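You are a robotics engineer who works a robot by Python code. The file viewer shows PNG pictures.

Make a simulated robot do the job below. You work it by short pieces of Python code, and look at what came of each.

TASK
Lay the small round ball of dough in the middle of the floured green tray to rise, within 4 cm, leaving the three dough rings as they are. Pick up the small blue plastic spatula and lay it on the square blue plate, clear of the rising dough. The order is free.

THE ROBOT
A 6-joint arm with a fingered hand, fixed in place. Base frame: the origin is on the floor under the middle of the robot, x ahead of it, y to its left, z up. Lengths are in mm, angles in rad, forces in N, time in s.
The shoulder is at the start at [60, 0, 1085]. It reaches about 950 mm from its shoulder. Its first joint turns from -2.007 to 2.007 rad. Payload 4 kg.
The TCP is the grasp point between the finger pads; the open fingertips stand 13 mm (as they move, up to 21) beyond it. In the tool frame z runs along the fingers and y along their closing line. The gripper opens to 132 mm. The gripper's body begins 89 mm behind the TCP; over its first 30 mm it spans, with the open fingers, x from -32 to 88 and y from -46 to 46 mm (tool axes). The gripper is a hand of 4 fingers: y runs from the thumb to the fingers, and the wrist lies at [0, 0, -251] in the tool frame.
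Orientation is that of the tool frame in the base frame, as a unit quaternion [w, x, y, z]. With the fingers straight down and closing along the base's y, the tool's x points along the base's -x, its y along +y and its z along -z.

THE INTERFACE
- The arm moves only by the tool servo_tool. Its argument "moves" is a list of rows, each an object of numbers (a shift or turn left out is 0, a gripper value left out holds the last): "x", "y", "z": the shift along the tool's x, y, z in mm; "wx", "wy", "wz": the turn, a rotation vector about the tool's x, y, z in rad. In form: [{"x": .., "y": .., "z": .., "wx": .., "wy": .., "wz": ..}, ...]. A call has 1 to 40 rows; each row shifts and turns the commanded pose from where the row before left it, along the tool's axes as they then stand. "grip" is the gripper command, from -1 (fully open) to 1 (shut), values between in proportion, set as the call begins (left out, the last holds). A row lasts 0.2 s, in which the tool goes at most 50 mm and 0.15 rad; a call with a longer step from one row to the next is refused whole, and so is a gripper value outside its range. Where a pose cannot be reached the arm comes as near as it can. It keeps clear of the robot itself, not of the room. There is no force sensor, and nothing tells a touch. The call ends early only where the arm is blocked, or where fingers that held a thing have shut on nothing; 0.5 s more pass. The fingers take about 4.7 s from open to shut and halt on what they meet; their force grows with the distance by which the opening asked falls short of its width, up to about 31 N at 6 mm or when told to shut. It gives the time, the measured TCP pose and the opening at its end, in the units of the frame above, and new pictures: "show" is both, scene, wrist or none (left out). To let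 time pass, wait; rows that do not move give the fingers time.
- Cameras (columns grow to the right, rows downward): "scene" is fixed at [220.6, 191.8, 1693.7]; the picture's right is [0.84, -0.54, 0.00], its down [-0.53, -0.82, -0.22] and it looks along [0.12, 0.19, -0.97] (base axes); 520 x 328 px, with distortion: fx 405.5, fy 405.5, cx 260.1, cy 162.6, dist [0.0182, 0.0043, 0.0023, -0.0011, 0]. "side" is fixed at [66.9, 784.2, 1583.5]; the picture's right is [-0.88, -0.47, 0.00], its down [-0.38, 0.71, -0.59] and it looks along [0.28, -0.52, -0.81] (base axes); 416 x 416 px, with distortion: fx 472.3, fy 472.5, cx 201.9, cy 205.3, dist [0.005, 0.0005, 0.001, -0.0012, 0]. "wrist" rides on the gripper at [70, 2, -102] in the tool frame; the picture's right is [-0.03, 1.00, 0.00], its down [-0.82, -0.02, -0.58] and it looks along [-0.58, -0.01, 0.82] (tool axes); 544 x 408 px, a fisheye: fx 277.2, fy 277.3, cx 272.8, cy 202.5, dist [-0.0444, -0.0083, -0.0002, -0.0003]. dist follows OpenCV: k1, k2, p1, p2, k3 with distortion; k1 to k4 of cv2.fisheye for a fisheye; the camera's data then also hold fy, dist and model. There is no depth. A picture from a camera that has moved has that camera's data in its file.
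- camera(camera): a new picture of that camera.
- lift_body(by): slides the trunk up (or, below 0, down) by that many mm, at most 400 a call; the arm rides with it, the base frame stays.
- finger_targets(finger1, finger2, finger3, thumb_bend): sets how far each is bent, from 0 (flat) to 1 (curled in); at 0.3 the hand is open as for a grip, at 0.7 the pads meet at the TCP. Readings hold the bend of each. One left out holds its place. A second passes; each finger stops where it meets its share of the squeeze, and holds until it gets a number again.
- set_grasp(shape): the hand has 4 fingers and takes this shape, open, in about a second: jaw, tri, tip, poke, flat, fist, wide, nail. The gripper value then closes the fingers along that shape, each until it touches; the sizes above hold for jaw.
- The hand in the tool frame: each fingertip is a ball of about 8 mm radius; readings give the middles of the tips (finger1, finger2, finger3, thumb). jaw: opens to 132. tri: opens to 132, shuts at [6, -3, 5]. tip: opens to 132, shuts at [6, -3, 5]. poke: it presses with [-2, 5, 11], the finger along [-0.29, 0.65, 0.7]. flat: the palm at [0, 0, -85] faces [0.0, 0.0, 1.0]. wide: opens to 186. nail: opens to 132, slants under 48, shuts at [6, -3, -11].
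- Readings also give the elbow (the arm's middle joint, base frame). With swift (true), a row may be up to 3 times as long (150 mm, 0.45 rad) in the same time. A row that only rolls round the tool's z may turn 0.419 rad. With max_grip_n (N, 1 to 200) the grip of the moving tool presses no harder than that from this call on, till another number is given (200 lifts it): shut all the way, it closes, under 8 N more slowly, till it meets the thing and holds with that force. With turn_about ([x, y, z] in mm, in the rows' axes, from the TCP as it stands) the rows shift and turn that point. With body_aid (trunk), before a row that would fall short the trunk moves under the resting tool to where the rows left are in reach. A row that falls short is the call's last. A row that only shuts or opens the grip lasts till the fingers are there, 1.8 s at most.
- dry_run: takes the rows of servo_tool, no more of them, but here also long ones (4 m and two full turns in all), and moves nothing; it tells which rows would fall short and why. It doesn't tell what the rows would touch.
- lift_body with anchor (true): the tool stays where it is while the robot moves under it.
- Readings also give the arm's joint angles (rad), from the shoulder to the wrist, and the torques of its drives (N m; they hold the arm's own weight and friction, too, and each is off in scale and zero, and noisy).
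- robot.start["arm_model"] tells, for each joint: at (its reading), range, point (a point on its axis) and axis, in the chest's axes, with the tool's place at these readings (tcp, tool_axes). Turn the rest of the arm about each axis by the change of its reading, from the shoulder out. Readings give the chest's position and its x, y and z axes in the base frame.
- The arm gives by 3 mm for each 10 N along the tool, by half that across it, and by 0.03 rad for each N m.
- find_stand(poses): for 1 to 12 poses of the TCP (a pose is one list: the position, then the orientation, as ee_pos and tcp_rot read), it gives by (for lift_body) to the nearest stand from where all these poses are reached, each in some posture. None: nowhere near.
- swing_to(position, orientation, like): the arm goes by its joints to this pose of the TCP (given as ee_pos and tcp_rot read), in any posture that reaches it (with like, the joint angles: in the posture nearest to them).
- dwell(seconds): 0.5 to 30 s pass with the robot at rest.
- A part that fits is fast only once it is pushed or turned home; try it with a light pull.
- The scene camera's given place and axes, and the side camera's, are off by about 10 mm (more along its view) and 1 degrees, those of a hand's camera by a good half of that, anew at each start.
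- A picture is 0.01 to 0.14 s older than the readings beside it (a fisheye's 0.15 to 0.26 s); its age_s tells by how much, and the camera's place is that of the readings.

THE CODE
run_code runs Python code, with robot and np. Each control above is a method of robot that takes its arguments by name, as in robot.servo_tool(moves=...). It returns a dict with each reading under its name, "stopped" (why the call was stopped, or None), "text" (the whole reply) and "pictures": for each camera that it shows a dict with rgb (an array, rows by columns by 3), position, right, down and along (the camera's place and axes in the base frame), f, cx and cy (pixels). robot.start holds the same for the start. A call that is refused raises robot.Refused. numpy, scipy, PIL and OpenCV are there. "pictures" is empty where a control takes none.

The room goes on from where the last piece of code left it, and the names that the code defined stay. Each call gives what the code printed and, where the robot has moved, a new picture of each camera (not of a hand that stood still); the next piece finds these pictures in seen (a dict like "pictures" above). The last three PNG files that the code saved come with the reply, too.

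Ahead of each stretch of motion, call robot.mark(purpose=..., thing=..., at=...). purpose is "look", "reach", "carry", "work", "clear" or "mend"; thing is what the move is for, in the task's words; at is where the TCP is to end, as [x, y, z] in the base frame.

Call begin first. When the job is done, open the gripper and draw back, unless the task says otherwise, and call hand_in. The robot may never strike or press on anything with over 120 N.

Request:
begin()

```text
The code runs in /workdir/runs/start0.
time_s: 0.0
ee_pos: [480.5, 184.0, 1077.2]
tcp_rot: [0.0, 0.0, 1.0, 0.0]
grip_width: 131.9
shape: jaw
bend: [0.3, 0.3, 0.3, 0.3]
fingertips: [[18.1, 73.6, 4.6], [-17.9, 73.8, 5.3], [-18.1, -73.1, 4.5], [18.2, -74.2, 5.0]]
joint angles: [-0.414, 0.374, 0.0, 1.679, 0.0, 1.089, -1.157]
joint torques: [0.14, -15.86, -0.03, -6.33, 0.11, 0.04, -0.04]
elbow: [222.7, 75.3, 1433.9]
trunk travel left (down, up): [-792.0, 198.0]
chest position: [0.3, 0.2, 1085.6]
chest axes: [[1.0, 0.0, 0.0], [0.0, 1.0, 0.0], [0.0, 0.0, 1.0]]
at 0 s; pictures: scene, wrist, side
```

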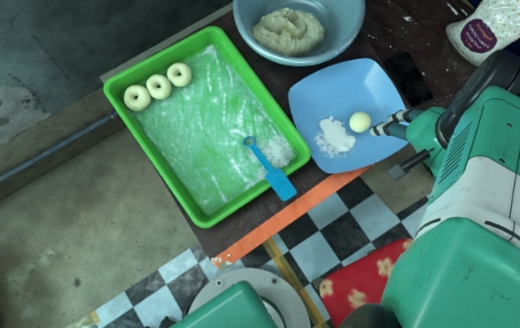

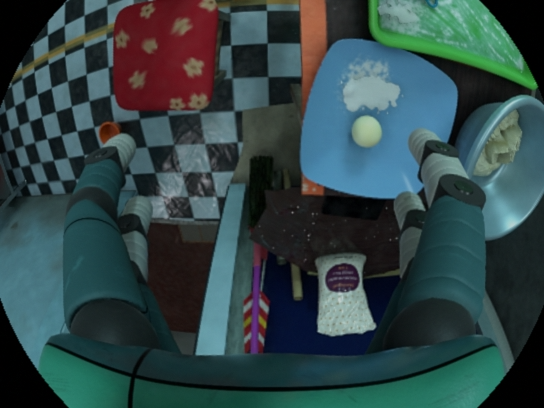

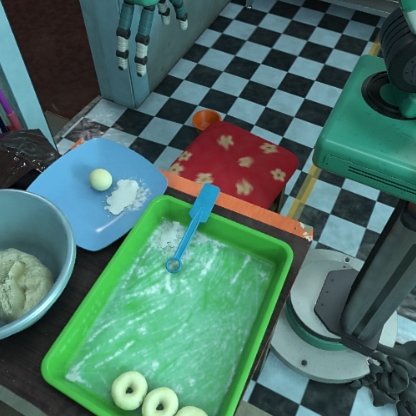

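```python
import cv2
from PIL import Image
S=robot.start
print(S.keys())
for k,v in S['pictures'].items():
    print(k,{a:b for a,b in v.items() if a!='rgb'})
print(S['arm_model'])
def up(p,name,box=None,s=3):
    im=Image.fromarray(p['rgb'])
    if box: im=im.crop(box)
    im=im.resize((im.width*s,im.height*s),Image.BICUBIC); im.save(name)
P0=S['pictures']
up(P0['scene'],'a.png');up(P0['side'],'b.png');up(P0['wrist'],'c.png')
```

```text
dict_keys(['stopped', 'text', 'time_s', 'ee_pos', 'tcp_rot', 'grip_width', 'shape', 'bend', 'fingertips', 'joint angles', 'joint torques', 'elbow', 'trunk travel left (down, up)', 'chest position', 'chest axes', 'pictures', 'arm_model'])
scene {'position': array([ 220.6,  191.8, 1693.7]), 'right': array([ 0.8392, -0.5438,  0.    ]), 'down': array([-0.5299, -0.8178, -0.2246]), 'along': array([ 0.1221,  0.1885, -0.9744]), 'f': 405.5, 'cx': 260.1, 'cy': 162.6, 'fy': 405.5, 'dist': array([ 0.0182,  0.0043,  0.0023, -0.0011,  0.    ]), 'model': 'radial', 'age_s': 0.017}
wrist {'position': array([ 410.6,  187.2, 1178.3]), 'right': array([ 2.570e-02,  9.997e-01, -2.000e-04]), 'down': array([ 0.816 , -0.0208,  0.5777]), 'along': array([ 0.5775, -0.015 , -0.8163]), 'f': 277.2, 'cx': 272.8, 'cy': 202.5, 'fy': 277.3, 'dist': array([-0.0444, -0.0083, -0.0002, -0.0003]), 'model': 'fisheye', 'age_s': 0.208}
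side {'position': array([  66.9,  784.2, 1583.5]), 'right': array([-0.8828, -0.4697,  0.    ]), 'down': array([-0.3799,  0.714 , -0.5881]), 'along': array([ 0.2762, -0.5191, -0.8088]), 'f': 472.3, 'cx': 201.9, 'cy': 205.3, 'fy': 472.5, 'dist': array([ 0.005 ,  0.0005,  0.001 , -0.0012,  0.    ]), 'model': 'radial', 'age_s': 0.019}
{'at': [-0.41399, 0.3735, 0.0, 1.67901, -0.00017, 1.08891, -1.15663], 'range': [[-1.95477, 1.95477], [-0.31416, 2.70526], [0.0, 0.0], [0.03491, 2.56563], [-2.86234, 2.86234], [-2.00713, 2.00713], [-3.00197, 3.00197]], 'point': [[60.0, 0.0, -100.0], [60.0, 0.0, 0.0], [99.1, 17.2, 108.9], [222.0, 71.2, 349.4], [315.7, 112.4, 337.9], [481.3, 185.2, 243.3], [481.3, 185.1, 173.3]], 'axis': [[0.0, 0.0, -1.0], [-0.4023, 0.9155, 0.0], [0.0, 0.0, 0.0], [-0.4023, 0.9155, 0.0], [0.8113, 0.3565, -0.4634], [-0.4024, 0.9155, -0.0001], [0.0, -0.0001, -1.0]], 'slides': [False, False, False, False, False, False, False], 'tcp': [481.3, 185.1, -8.0], 'tool_axes': [[-1.0, 0.0, 0.0], [0.0, 1.0, -0.0001], [0.0, -0.0001, -1.0]]}
at 0 s; pictures: a.png, b.png, c.png
```

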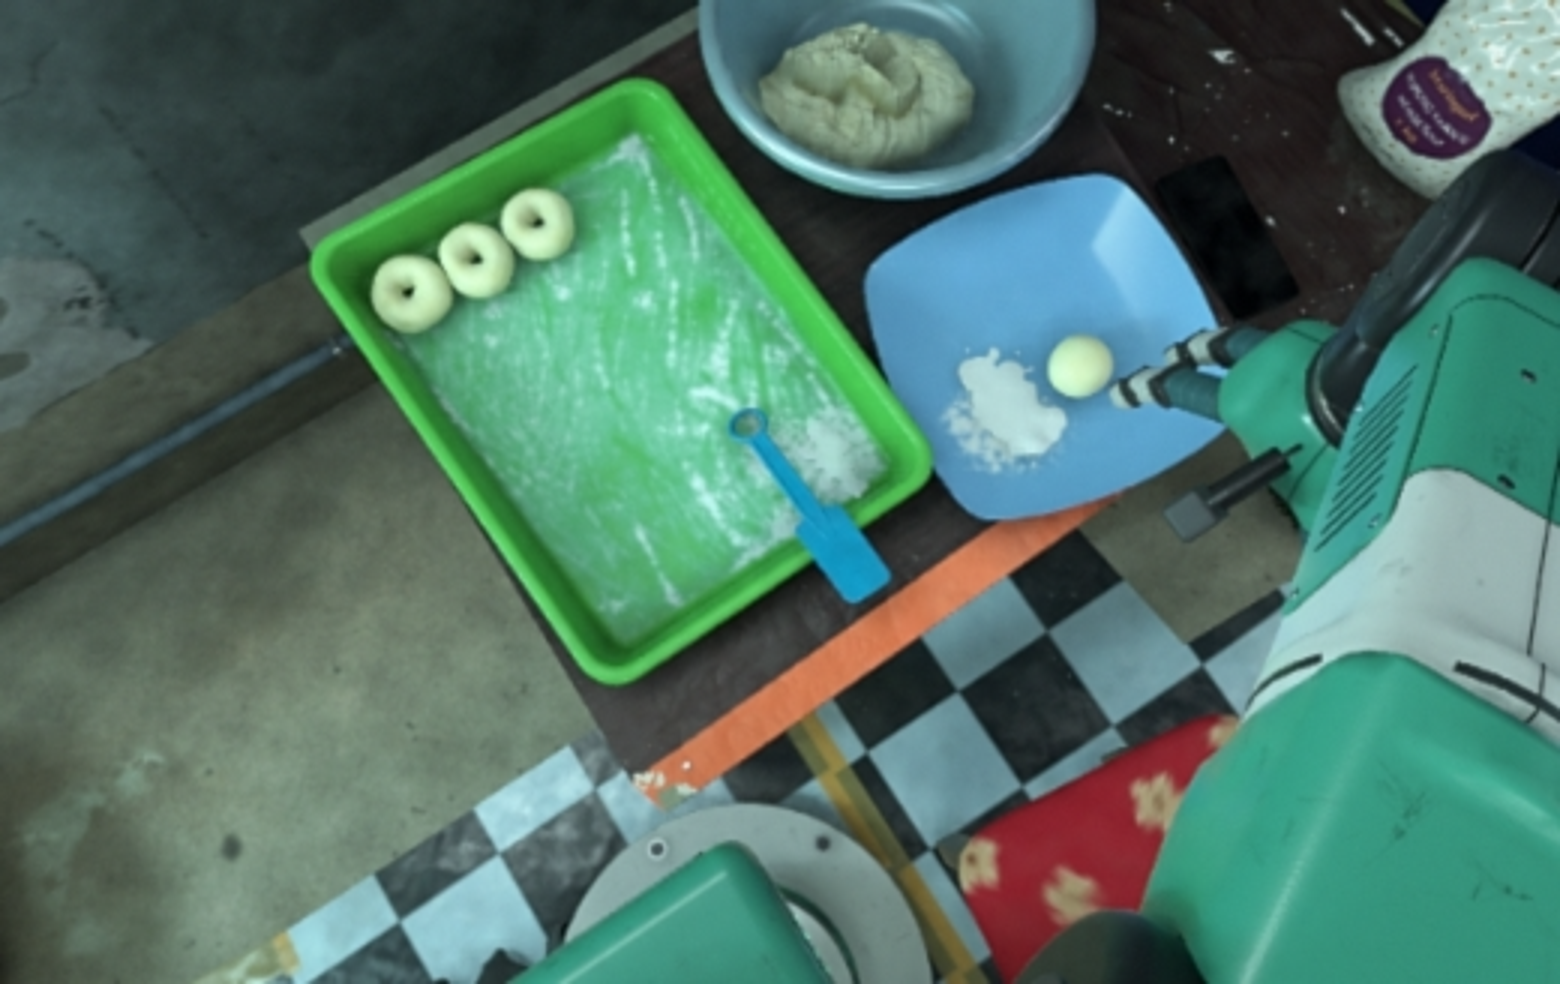

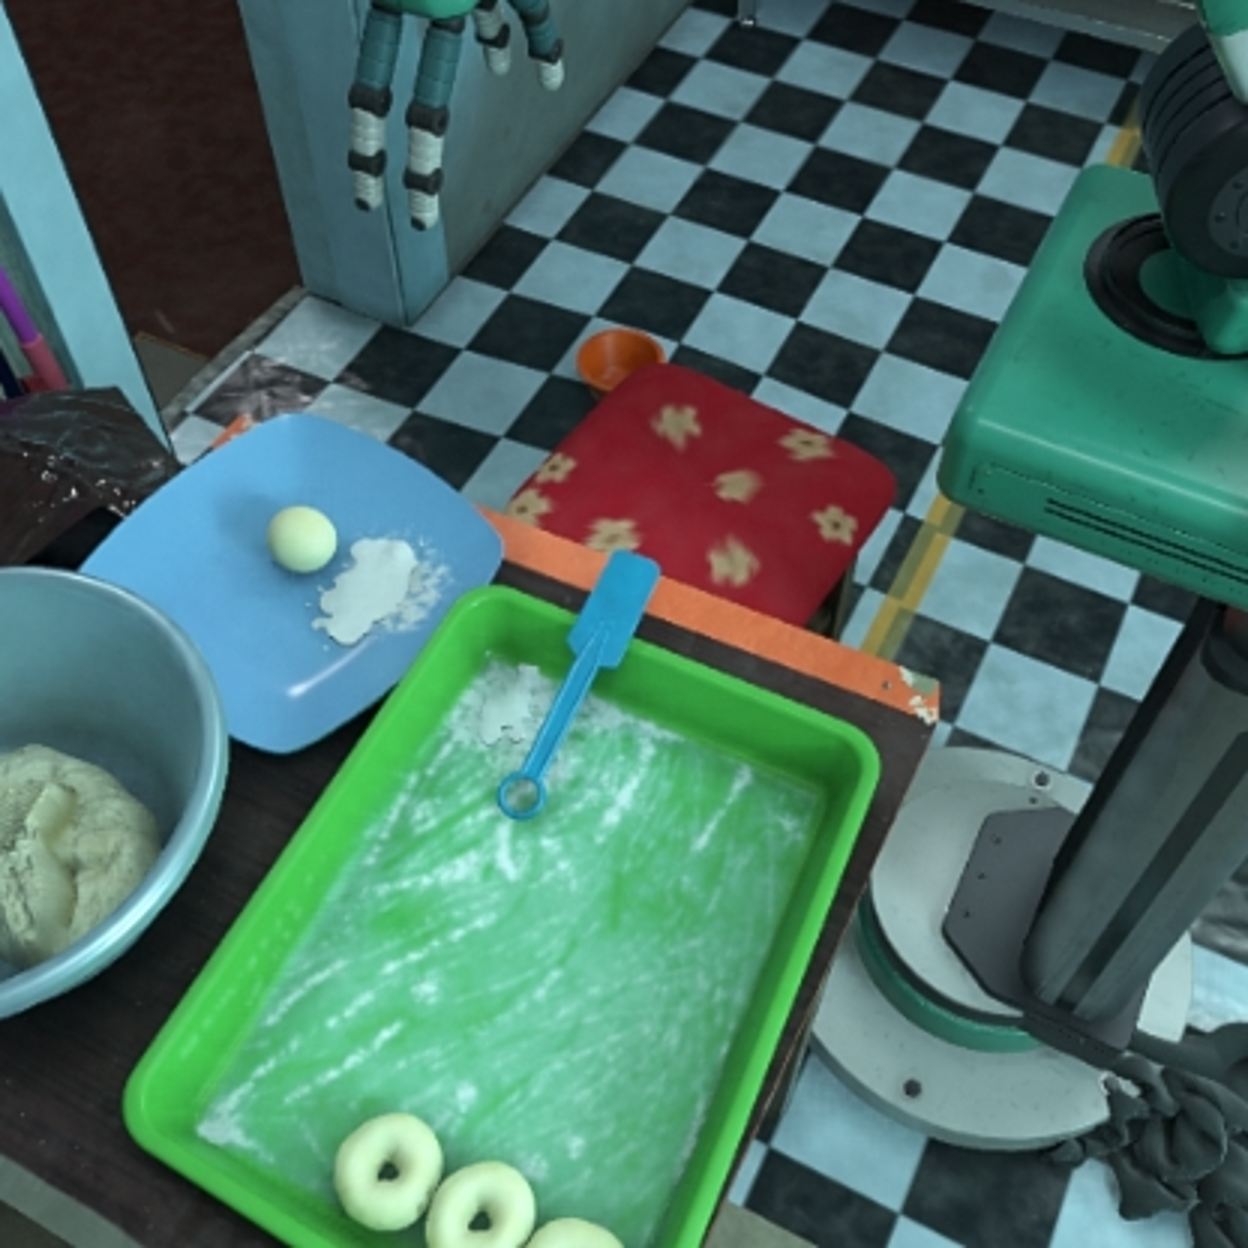

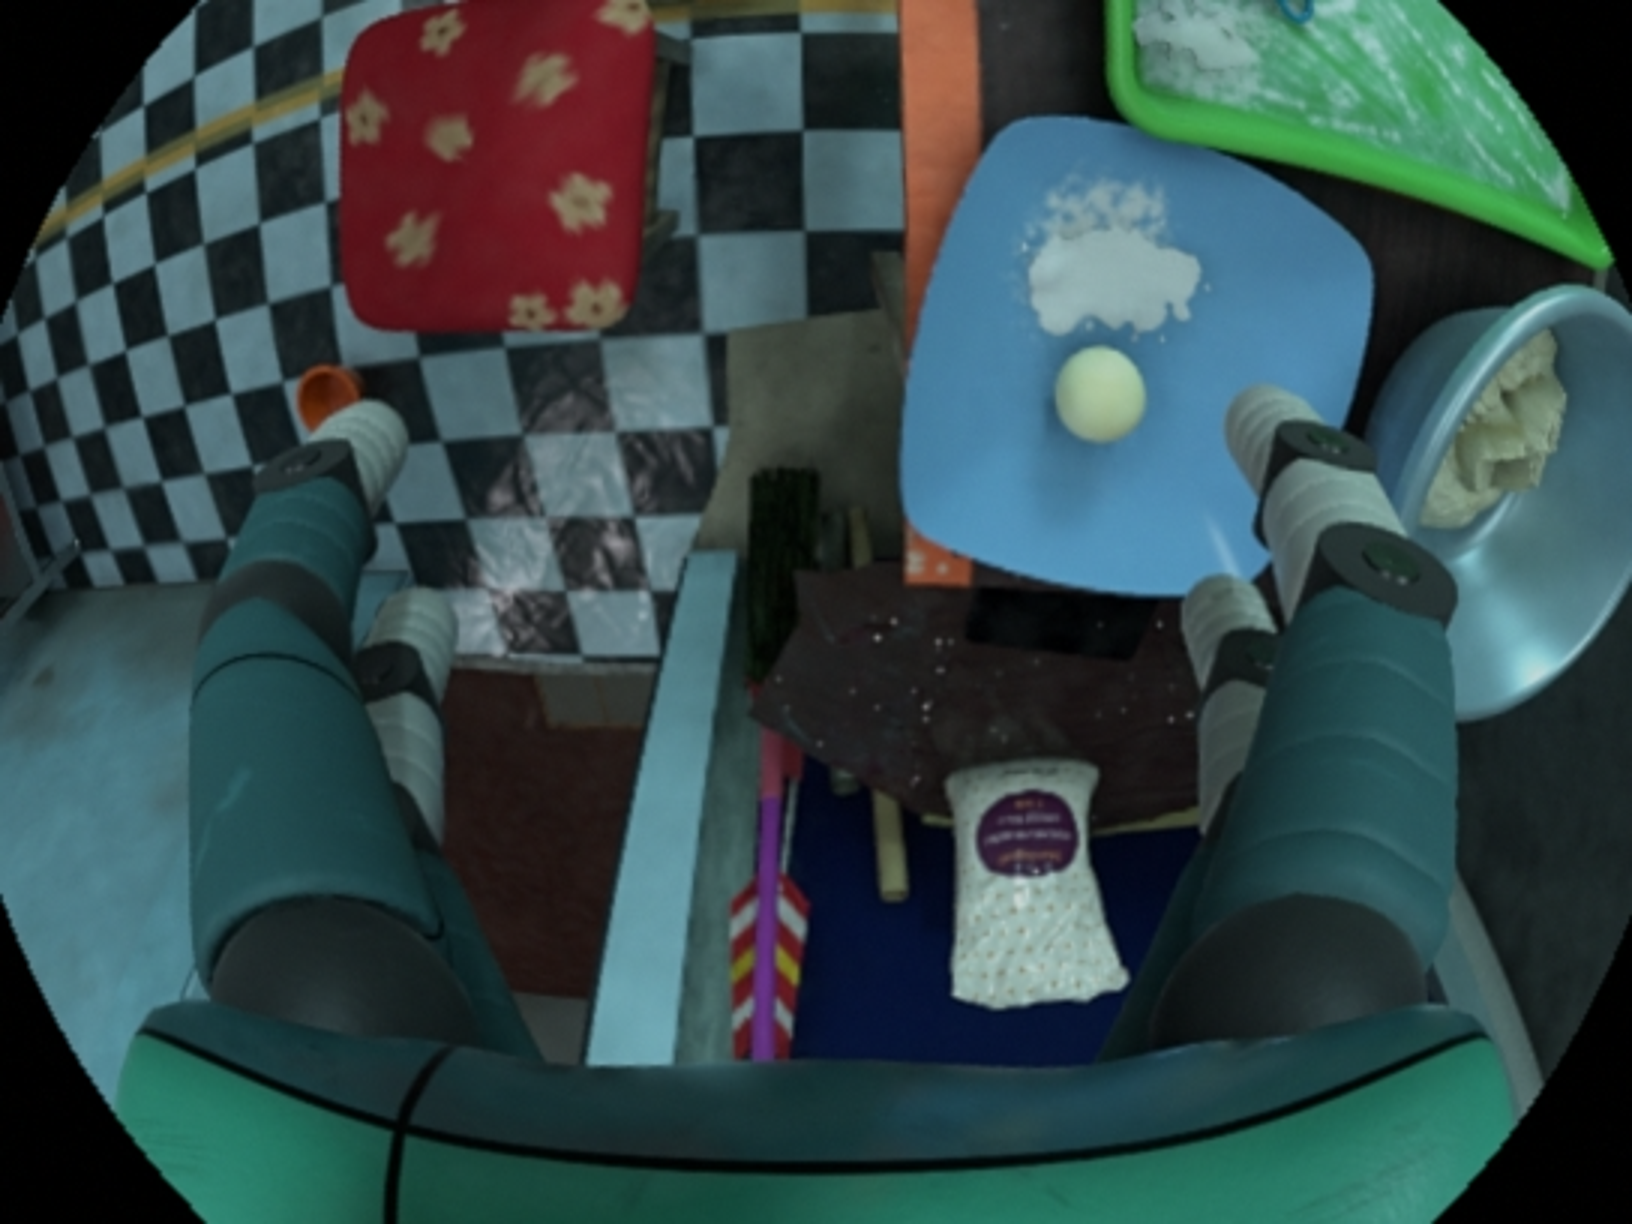

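```python
from scipy.spatial.transform import Rotation as Rot
from scipy.optimize import least_squares
def KK(p): return np.array([[p['f'],0,p['cx']],[0,p['fy'],p['cy']],[0,0,1.]])
def RR(p):
    M=np.array([p['right'],p['down'],p['along']]); u,_,v=np.linalg.svd(M); return u@v
def ray(p,uv):
    a=np.array(uv,float).reshape(1,1,2)
    if p['model']=='fisheye': n=cv2.fisheye.undistortPoints(a,KK(p),np.array(p['dist'],float))
    else: n=cv2.undistortPoints(a,KK(p),np.array(p['dist'],float))
    d=RR(p).T@np.array([*n.ravel(),1]); return np.array(p['position'],float),d/np.linalg.norm(d)
def proj(p,X):
    X=np.atleast_2d(np.array(X,float)); c=((X-p['position'])@RR(p).T).reshape(-1,1,3)
    if p['model']=='fisheye': o,_=cv2.fisheye.projectPoints(c,np.zeros(3),np.zeros(3),KK(p),np.array(p['dist'],float))
    else: o,_=cv2.projectPoints(c,np.zeros(3),np.zeros(3),KK(p),np.array(p['dist'],float))
    return o.reshape(-1,2)
def tri(obs):
    A=np.zeros((3,3));b=np.zeros(3);rs=[ray(p,uv) for p,uv in obs]
    for o,d in rs:
        M=np.eye(3)-np.outer(d,d);A+=M;b+=M@o
    X=np.linalg.solve(A,b)
    return X,[float(np.linalg.norm(np.cross(X-o,d))) for o,d in rs]
def onz(p,uv,z):
    o,d=ray(p,uv); return o+d*(z-o[2])/d[2]
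def u3(x,y,s=3,o=(0,0)): return ((x+.5)/s-.5+o[0],(y+.5)/s-.5+o[1])
np.set_printoptions(precision=1,suppress=True)
sc,sd,wr=P0['scene'],P0['side'],P0['wrist']
pts={'ball':((1080,366),(302,539),(1100,394)),
'sp_ring':((748,424),(522,796),None),
'ring1':((537,222),(388,1171),None),
'ring2':((476,259),(481,1221),None),
'blade_tip':((872,592),(636,556),None),
'tablecorner':((663,808),(940,680),None),
}
for k,(a,b,c) in pts.items():
    print(k,tri([(sc,u3(*a)),(sd,u3(*b))]))
    if c: print(tri([(sc,u3(*a)),(wr,u3(*c))]),tri([(sd,u3(*b)),(wr,u3(*c))]))
up(sc,'a.png',(225,100,385,220),8);up(sd,'b.png',(80,160,240,290),8);up(sd,'c.png',(100,0,210,90),10)
tips=np.array(S['fingertips'])*[-1,1,-1]+S['ee_pos']
print(proj(sd,tips),proj(sc,tips),proj(wr,tips))
```

```text
ball (array([572.4, 319. , 793.4]), [9.017768301685603, 9.017768301685807])
(array([548.6, 312.6, 841.6]), [12.921438397083714, 12.921438397083525]) (array([552.6, 324.3, 802.9]), [3.236170257488235, 3.2361702574881446])
sp_ring (array([331.5, 422.5, 783.3]), [9.858021132455443, 9.858021132455372])
ring1 (array([279.8, 656.7, 784.8]), [9.9401769789316, 9.940176978931675])
ring2 (array([222.3, 655.3, 785.9]), [10.375692447026235, 10.375692447026244])
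blade_tip (array([333.1, 257.1, 844. ]), [7.231603338668759, 7.231603338668667])
tablecorner (array([125.3, 214. , 783.8]), [9.33998667794076, 9.339986677940724])
[[141.4  71.2]
 [123.5  65.3]
 [167.1  20.8]
 [184.3  26.1]] [[364.8 136.1]
 [382.8 124.4]
 [440.9 200.8]
 [422.4 214.3]] [[423.7 159.9]
 [407.  218.5]
 [138.4 225. ]
 [117.2 166.7]]
at 0 s; pictures: a.png, b.png, c.png
```

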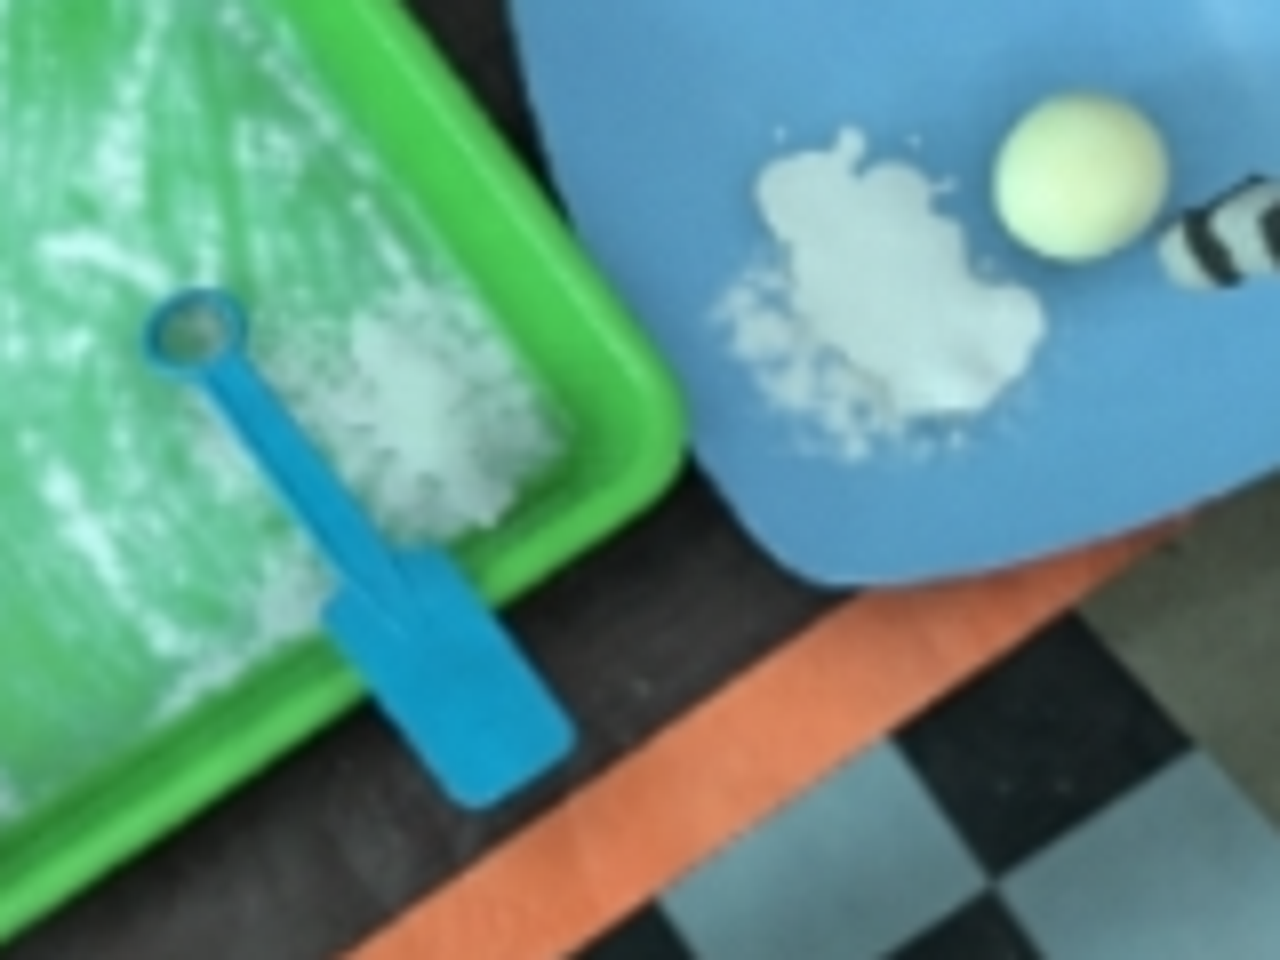

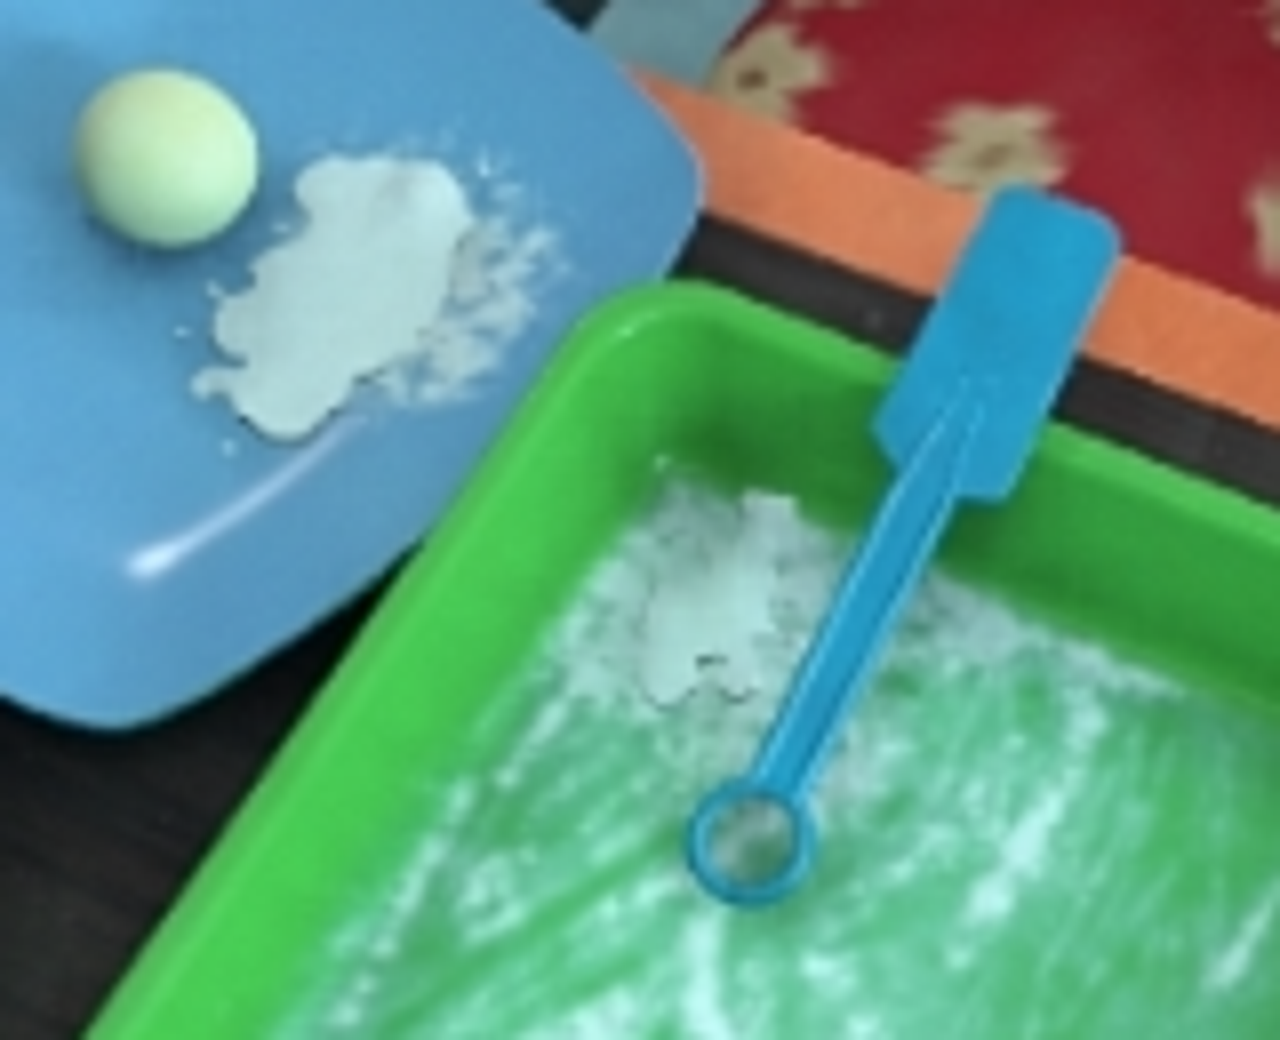

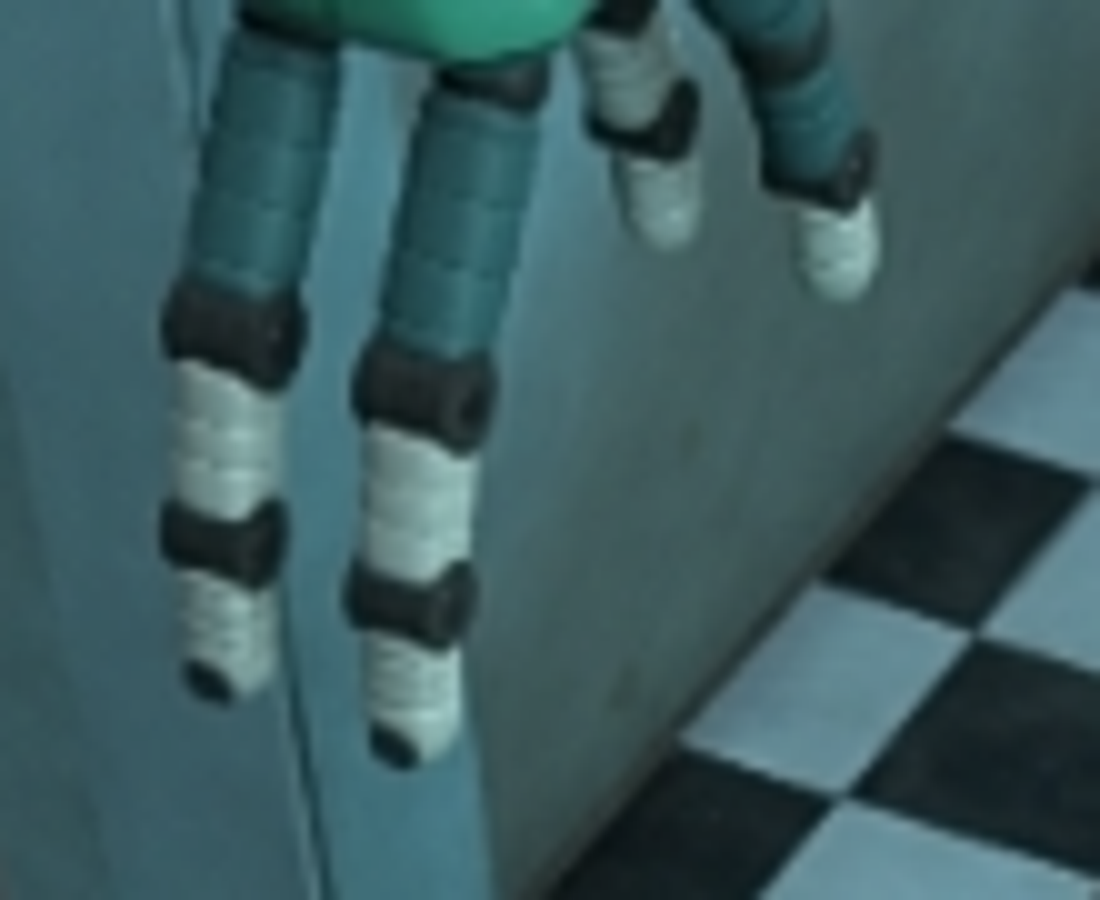

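```python
up(wr,'a.png',(290,0,470,215),6);up(sc,'b.png',(280,50,430,180),8);up(wr,'c.png',(80,0,240,240),6)
```

```text
at 0 s; pictures: a.png, b.png, c.png
```

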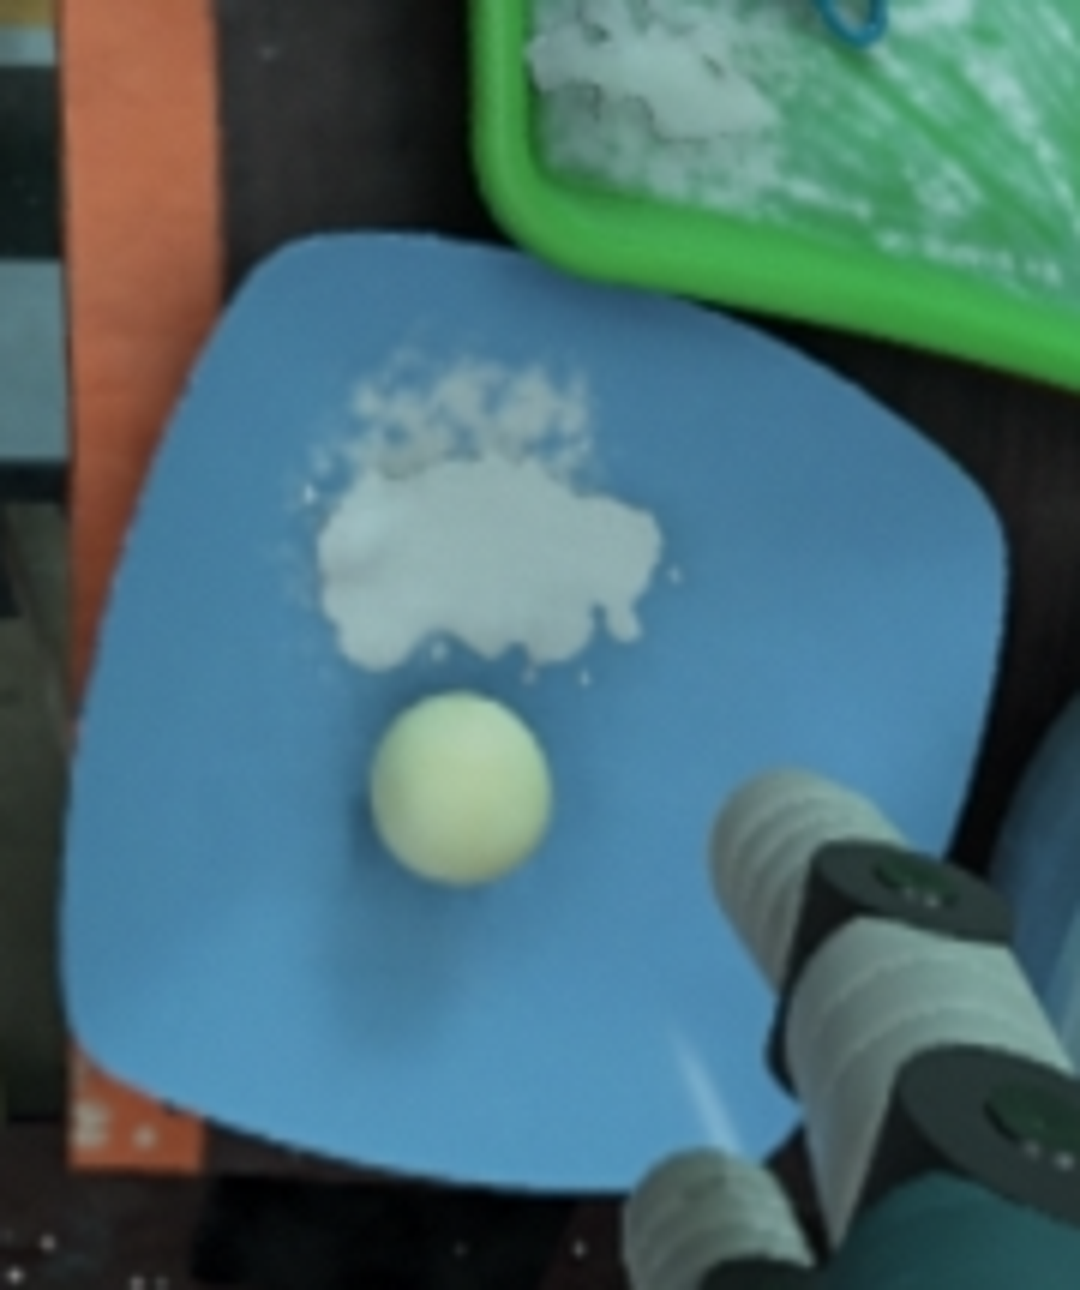

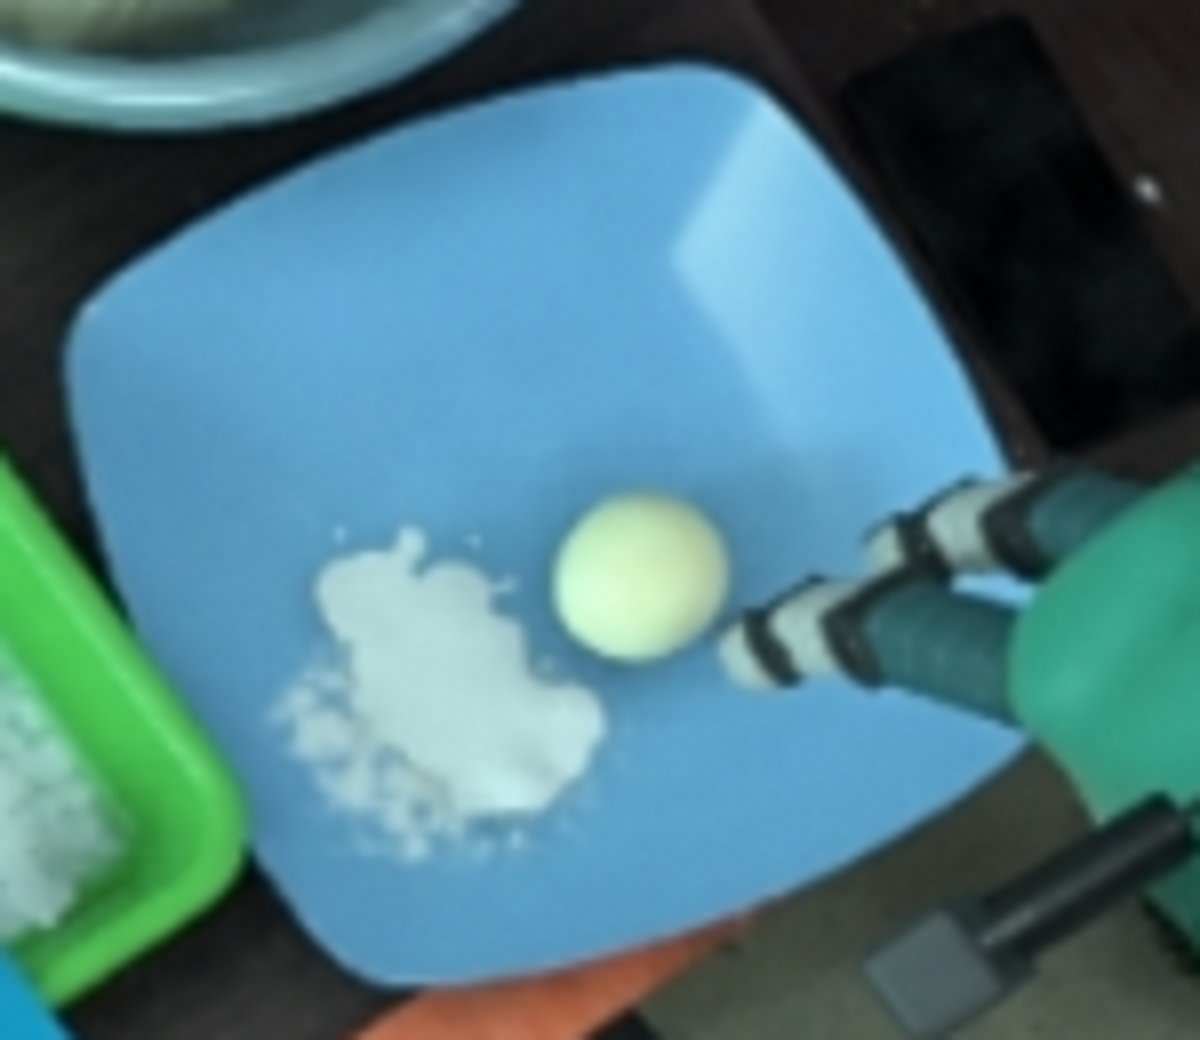

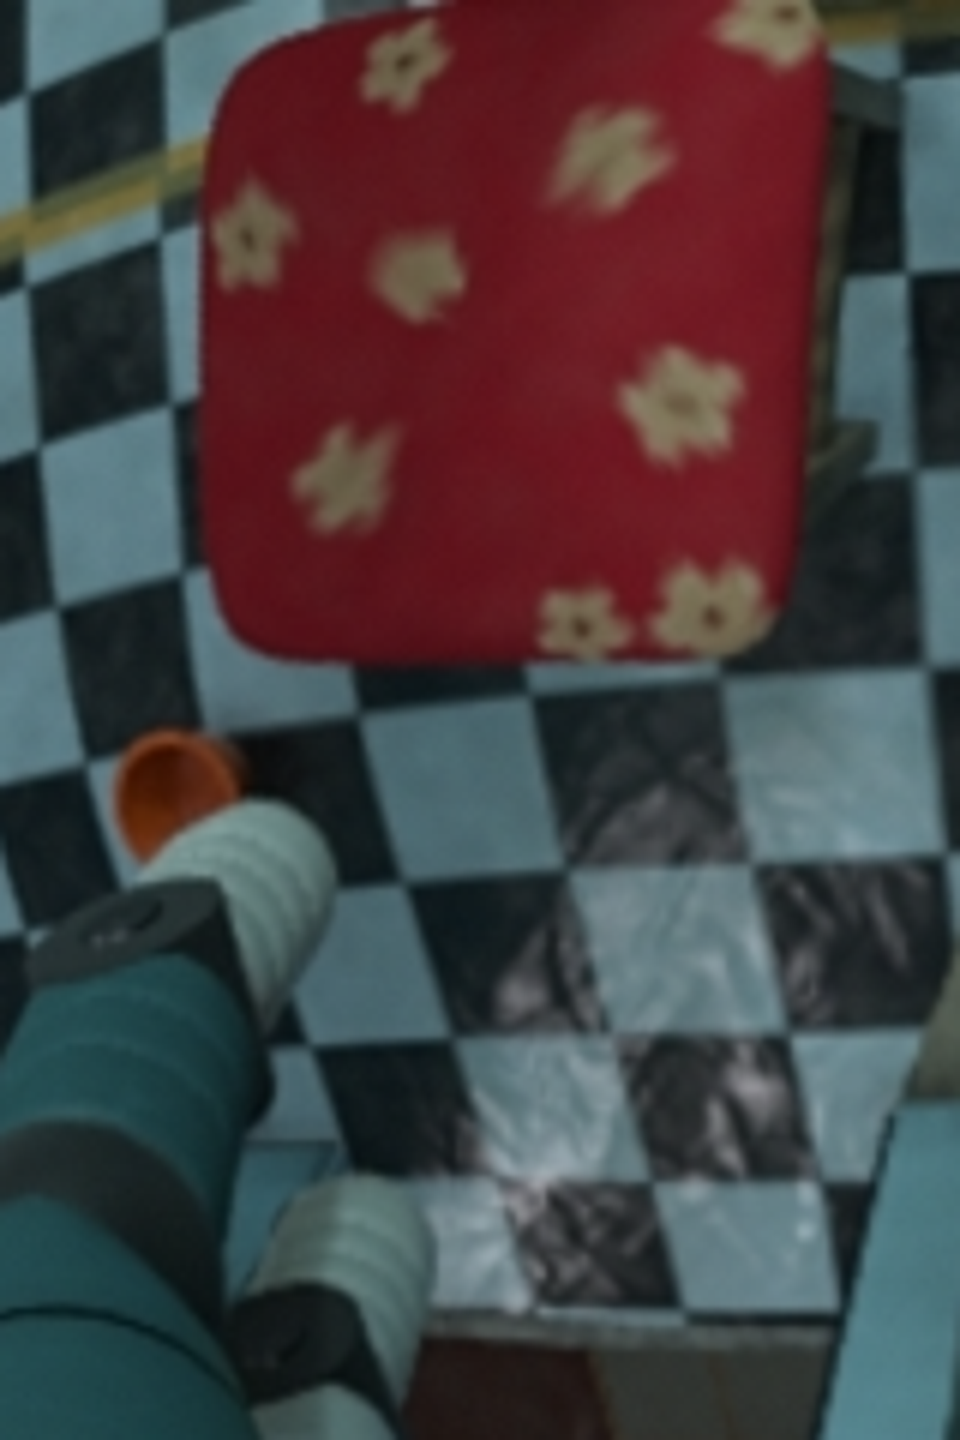

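```python
def ortho(p,z,xr,yr,res):
    xs=np.arange(xr[0],xr[1],res);ys=np.arange(yr[1],yr[0],-res)
    X,Y=np.meshgrid(xs,ys);P=np.c_[X.ravel(),Y.ravel(),np.full(X.size,z)]
    uv=proj(p,P).reshape(X.shape+(2,)).astype(np.float32)
    return cv2.remap(p['rgb'],uv[...,0],uv[...,1],cv2.INTER_CUBIC)
for n,p in zip('abc',(sc,sd,wr)):
    Image.fromarray(ortho(p,0,(-400,1600),(-1200,600),2)).save(n+'.png')
```

```text
at 0 s; pictures: a.png, b.png, c.png
```

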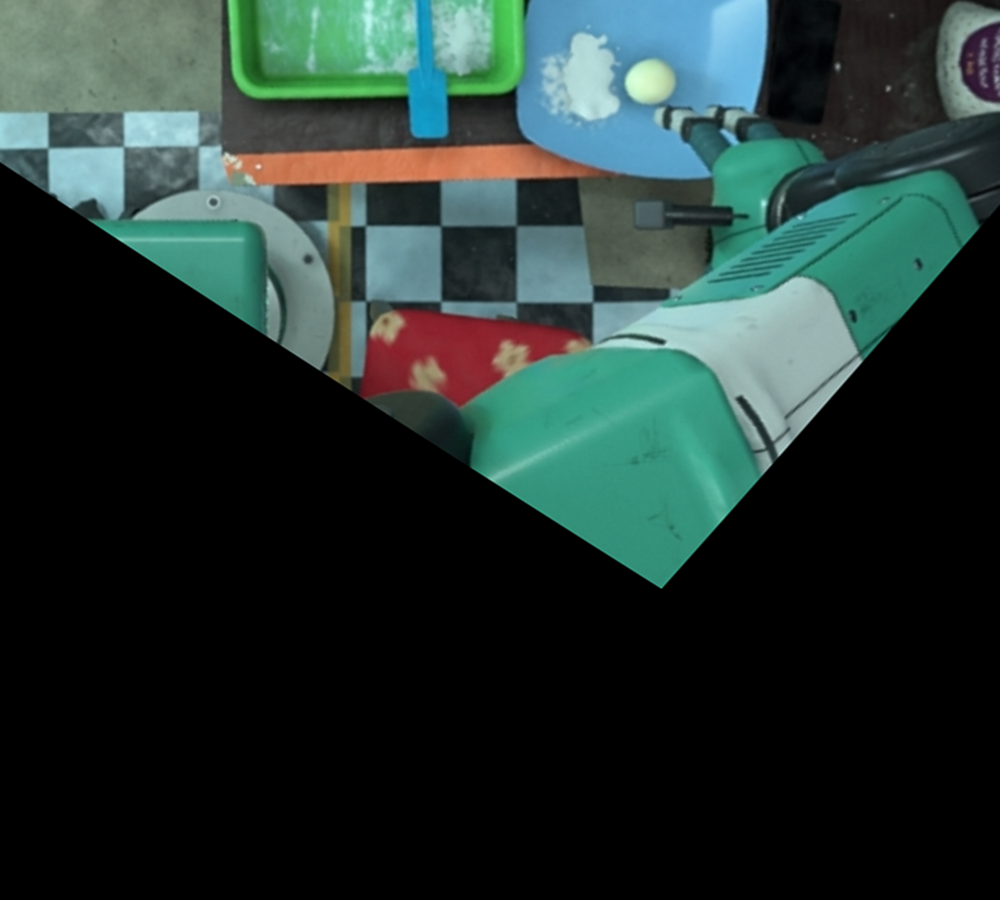

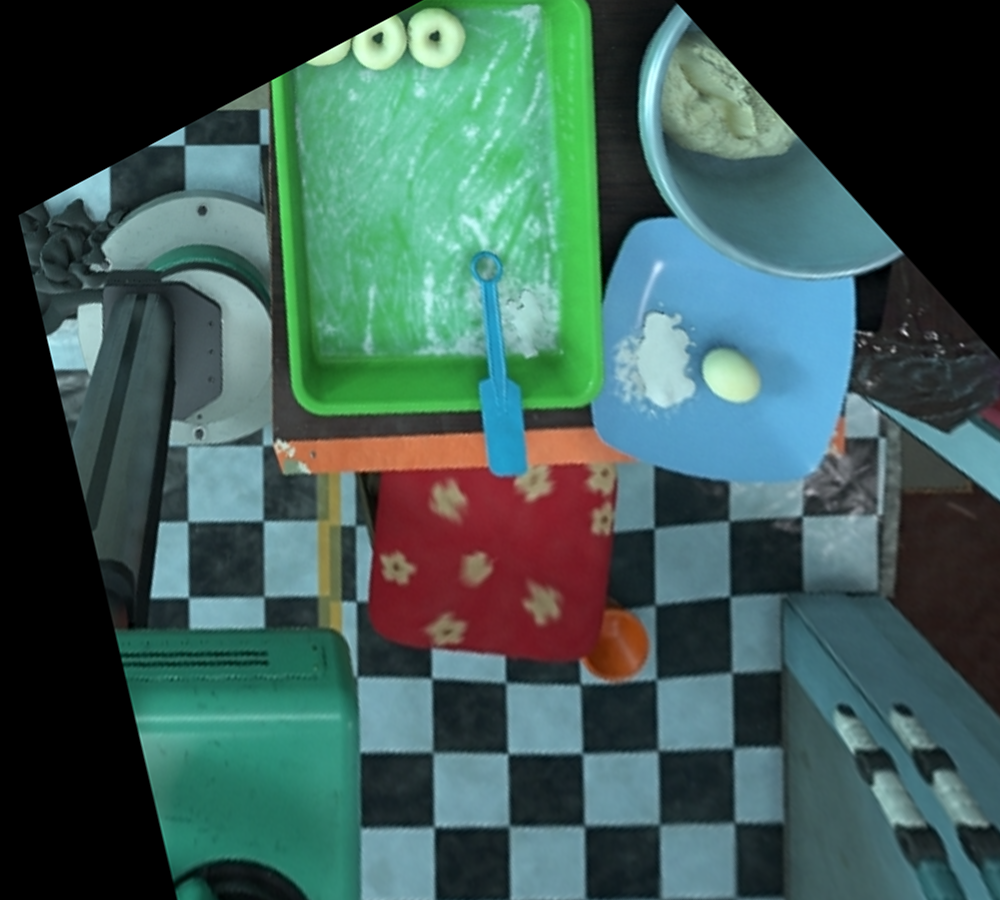

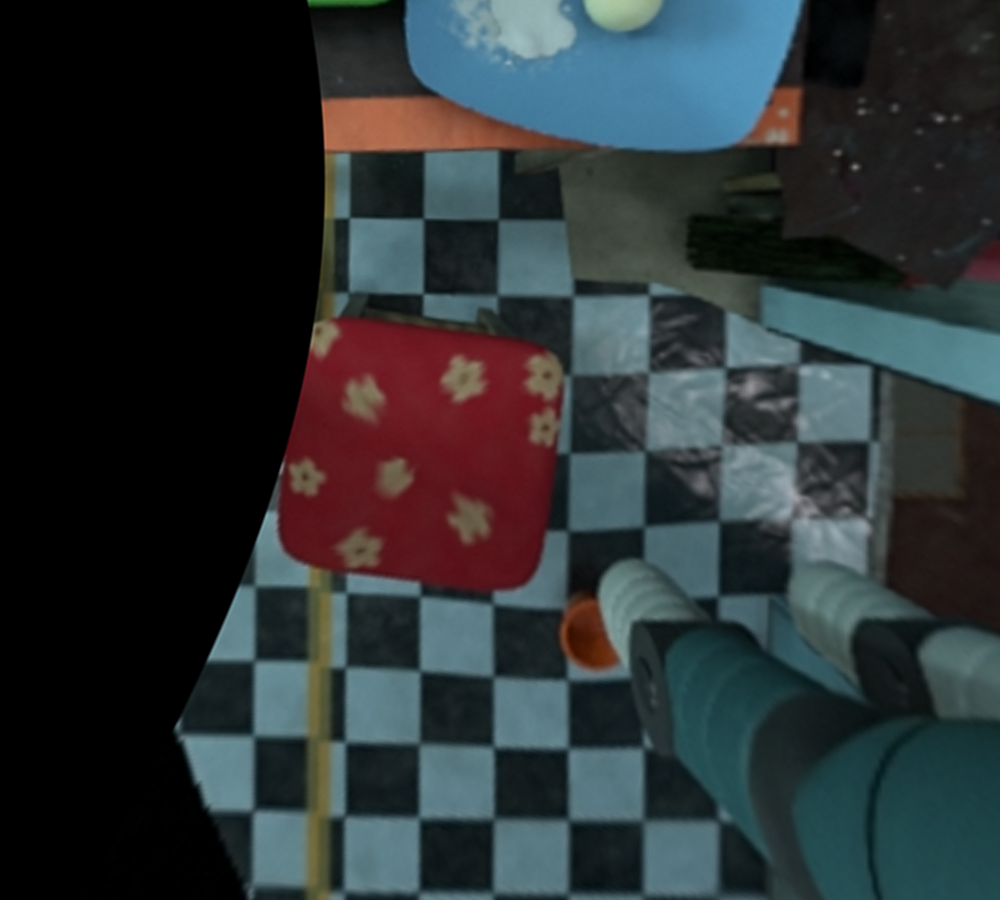

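```python
O={n:cv2.cvtColor(ortho(p,0,(-400,1600),(-1200,600),2),cv2.COLOR_RGB2GRAY) for n,p in (('sc',sc),('sd',sd),('wr',wr))}
CAM={'sc':sc,'sd':sd,'wr':wr}
def fl(n,xy):
    c=cv2.cornerSubPix(O[n],np.array([[xy]],np.float32),(9,9),(-1,-1),(3,50,.001)).ravel()
    return (n,CAM[n],proj(CAM[n],[-400+2*c[0],600-2*c[1],0])[0])
F={}
for i,(a,b) in enumerate([((441,226),(424,219)),((517,226),(499,220)),((517,303),(497,296)),((441,301),(424,293)),((366,226),(350,217)),((593,302),(573,295))]): F['fa%d'%i]=[fl('sc',a),fl('wr',b)]
F['fb0']=[fl('sc',(199,146)),fl('sd',(185,145))]
for i,(a,b) in enumerate([((433,677),(420,673)),((508,753),(495,749)),((583,754),(569,751)),((434,751),(419,744)),((657,530),(644,528)),((730,522),(720,522)),((510,826),(495,819)),((265,598),(256,587))]): F['fc%d'%i]=[fl('sd',a),fl('wr',b)]
A=lambda x,y:('sc',sc,u3(x,y,8,(280,50)));A2=lambda x,y:('sc',sc,u3(x,y,8,(225,100)));A3=lambda x,y:('sc',sc,u3(x,y))
B=lambda x,y:('sd',sd,u3(x,y,8,(80,160)));B3=lambda x,y:('sd',sd,u3(x,y));B4=lambda x,y:('sd',sd,u3(x,y,10,(100,0)))
C=lambda x,y:('wr',wr,u3(x,y,6,(290,0)));C2=lambda x,y:('wr',wr,u3(x,y,6,(80,0)))
G={'ball':[A(642,576),B(167,158),C(461,789)],'sA':[A(340,533),B(228,447),C(675,574)],'sB':[A(474,541),B(182,331),C(585,678)],
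'sC':[A(516,839),B(485,163),C(309,492)],'sD':[A(410,541),B(207,382),C(625,626)],'sE':[A(506,584),B(214,290),C(531,675)],
'tspeck':[A2(643,685),B(873,319),C(268,52)],'spring':[A2(196,332),B(752,842)],
'w1':[B3(835,524),C2(404,63)],'w2':[B3(805,444),C2(249,238)],'w3':[B3(556,467),C2(581,625)],'w4':[B(752,78),C2(712,613)],'w5':[B(994,153),C2(683,402),A3(1157,801)],'w6':[A3(979,864),C2(787,14)],
'ring1':[A3(537,223),B3(388,1171)],'ring2':[A3(476,260),B3(481,1220)]}
G.update(F)
KN=[(tips[0],B4(415,722),1),(tips[1],B4(227,660),1),(tips[2],B4(662,212),1),(tips[3],B4(838,263),1),(tips[0],A(752,655),1),(tips[1],A(895,553),1),
(tips[0],C(795,855),3),(tips[1],C(700,1230),3),(tips[2],C2(360,1250),3),(tips[3],C2(255,882),3)]
def corr(p,e):
    R=RR(p);q=dict(p);q['position']=np.array(p['position'])+R.T@e[:3]
    R2=Rot.from_rotvec(e[3:]).as_matrix().T@R
    q['right'],q['down'],q['along']=R2;return q
def BA(G,KN,verbose=True):
    names=list(G);x0=np.r_[np.zeros(18),np.concatenate([tri([(p,uv) for _,p,uv in G[k]])[0] for k in names])]
    idx={'sc':0,'sd':6,'wr':12}
    sig=np.r_[[8,8,14,.013,.013,.013]*2,[5,5,6,.008,.008,.008]]
    def res(x):
        r=[x[:18]/sig];cache={}
        def cam(n,p):
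            if id(p) not in cache: cache[id(p)]=corr(p,x[idx[n]:idx[n]+6])
            return cache[id(p)]
        for i,k in enumerate(names):
            X=x[18+3*i:21+3*i]
            for n,p,uv in G[k]: r.append((proj(cam(n,p),X)[0]-uv)/(.6 if n=='wr' else .35))
            if k[0]=='f': r.append([X[2]/3])
        for X,(n,p,uv),s in KN: r.append((proj(cam(n,p),X)[0]-uv)/s)
        return np.concatenate(r)
    o=least_squares(res,x0,x_scale=np.r_[sig,np.full(len(x0)-18,5.)],loss='soft_l1',f_scale=2)
    cov=np.linalg.inv(o.jac.T@o.jac);s=np.sqrt(np.diag(cov))
    E={n:o.x[i:i+6] for n,i in idx.items()}
    X={k:o.x[18+3*i:21+3*i] for i,k in enumerate(names)}
    if verbose:
        print('cost',o.cost,len(o.fun)-len(x0),np.abs(o.fun).max())
        for n in E: print(n,E[n][:3],np.degrees(E[n][3:]))
        for i,k in enumerate(names):
            if k[0] not in 'fw': print(k,X[k],s[18+3*i:21+3*i])
        print(o.fun[-2*len(KN):])
    return E,X
E,X=BA(G,KN)
E_,X_=BA(G,KN[:6])
```

```text
cost 16.726205188486382 82 4.37602411622971
sc [-7.9  8.8  0.2] [ 0.1 -0.6  0.3]
sd [-3.7  1.3 -3.1] [-0.   0.2  0.7]
wr [-1.1  9.3 -0.8] [-0.   0.1 -0.4]
ball [557.9 323.5 802.9] [1.8 1.6 2.4]
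sA [499.3 385.4 785.1] [1.9 1.8 2.4]
sB [529.9 361.2 787.5] [1.9 1.8 2.4]
sC [485.2 280.7 794.3] [1.7 1.5 2.3]
sD [514.7 371.6 786.8] [1.9 1.8 2.4]
sE [530.4 345.7 786.7] [1.8 1.7 2.4]
tspeck [372.5 271.6 782.3] [1.9 1.7 2.2]
spring [321.3 426.8 790.9] [2.4 2.1 2.6]
ring1 [271.4 659.7 794. ] [3.3 3.1 3.3]
ring2 [214.5 658.4 794.8] [3.4 3.1 3.4]
[-0.1 -0.4  0.7  0.1 -0.1  0.1 -0.4  0.2  0.6 -0.7  0.7  0.3  0.4  0.
  0.5 -0.8  0.1 -0.3 -0.4  0.1]
cost 15.53721835768359 74 4.2155256456643055
sc [-7.2  8.5  1.6] [ 0.1 -0.6  0.4]
sd [-4.3  1.3 -1.6] [0.  0.2 0.7]
wr [-1.9 10.1  0.5] [-0.   0.1 -0.4]
ball [558.8 322.7 802.2] [1.9 1.9 2.6]
sA [500.2 384.6 784.4] [2.1 2.1 2.6]
sB [530.8 360.4 786.8] [2.  2.  2.6]
sC [486.2 280.  793.6] [1.8 1.8 2.5]
sD [515.7 370.8 786.1] [2.  2.  2.6]
sE [531.4 344.8 786. ] [2.  2.  2.6]
tspeck [373.4 270.8 781.5] [2.1 2.  2.4]
spring [322.3 426.1 790.2] [2.6 2.4 2.7]
ring1 [272.6 658.9 792.9] [3.5 3.4 3.5]
ring2 [215.6 657.6 793.7] [3.7 3.5 3.5]
[ 0.  -0.3  0.8  0.1  0.1  0.1 -0.2  0.1  0.2 -0.8  0.3  0.1]
at 0 s; pictures: none, as the robot has not moved
```

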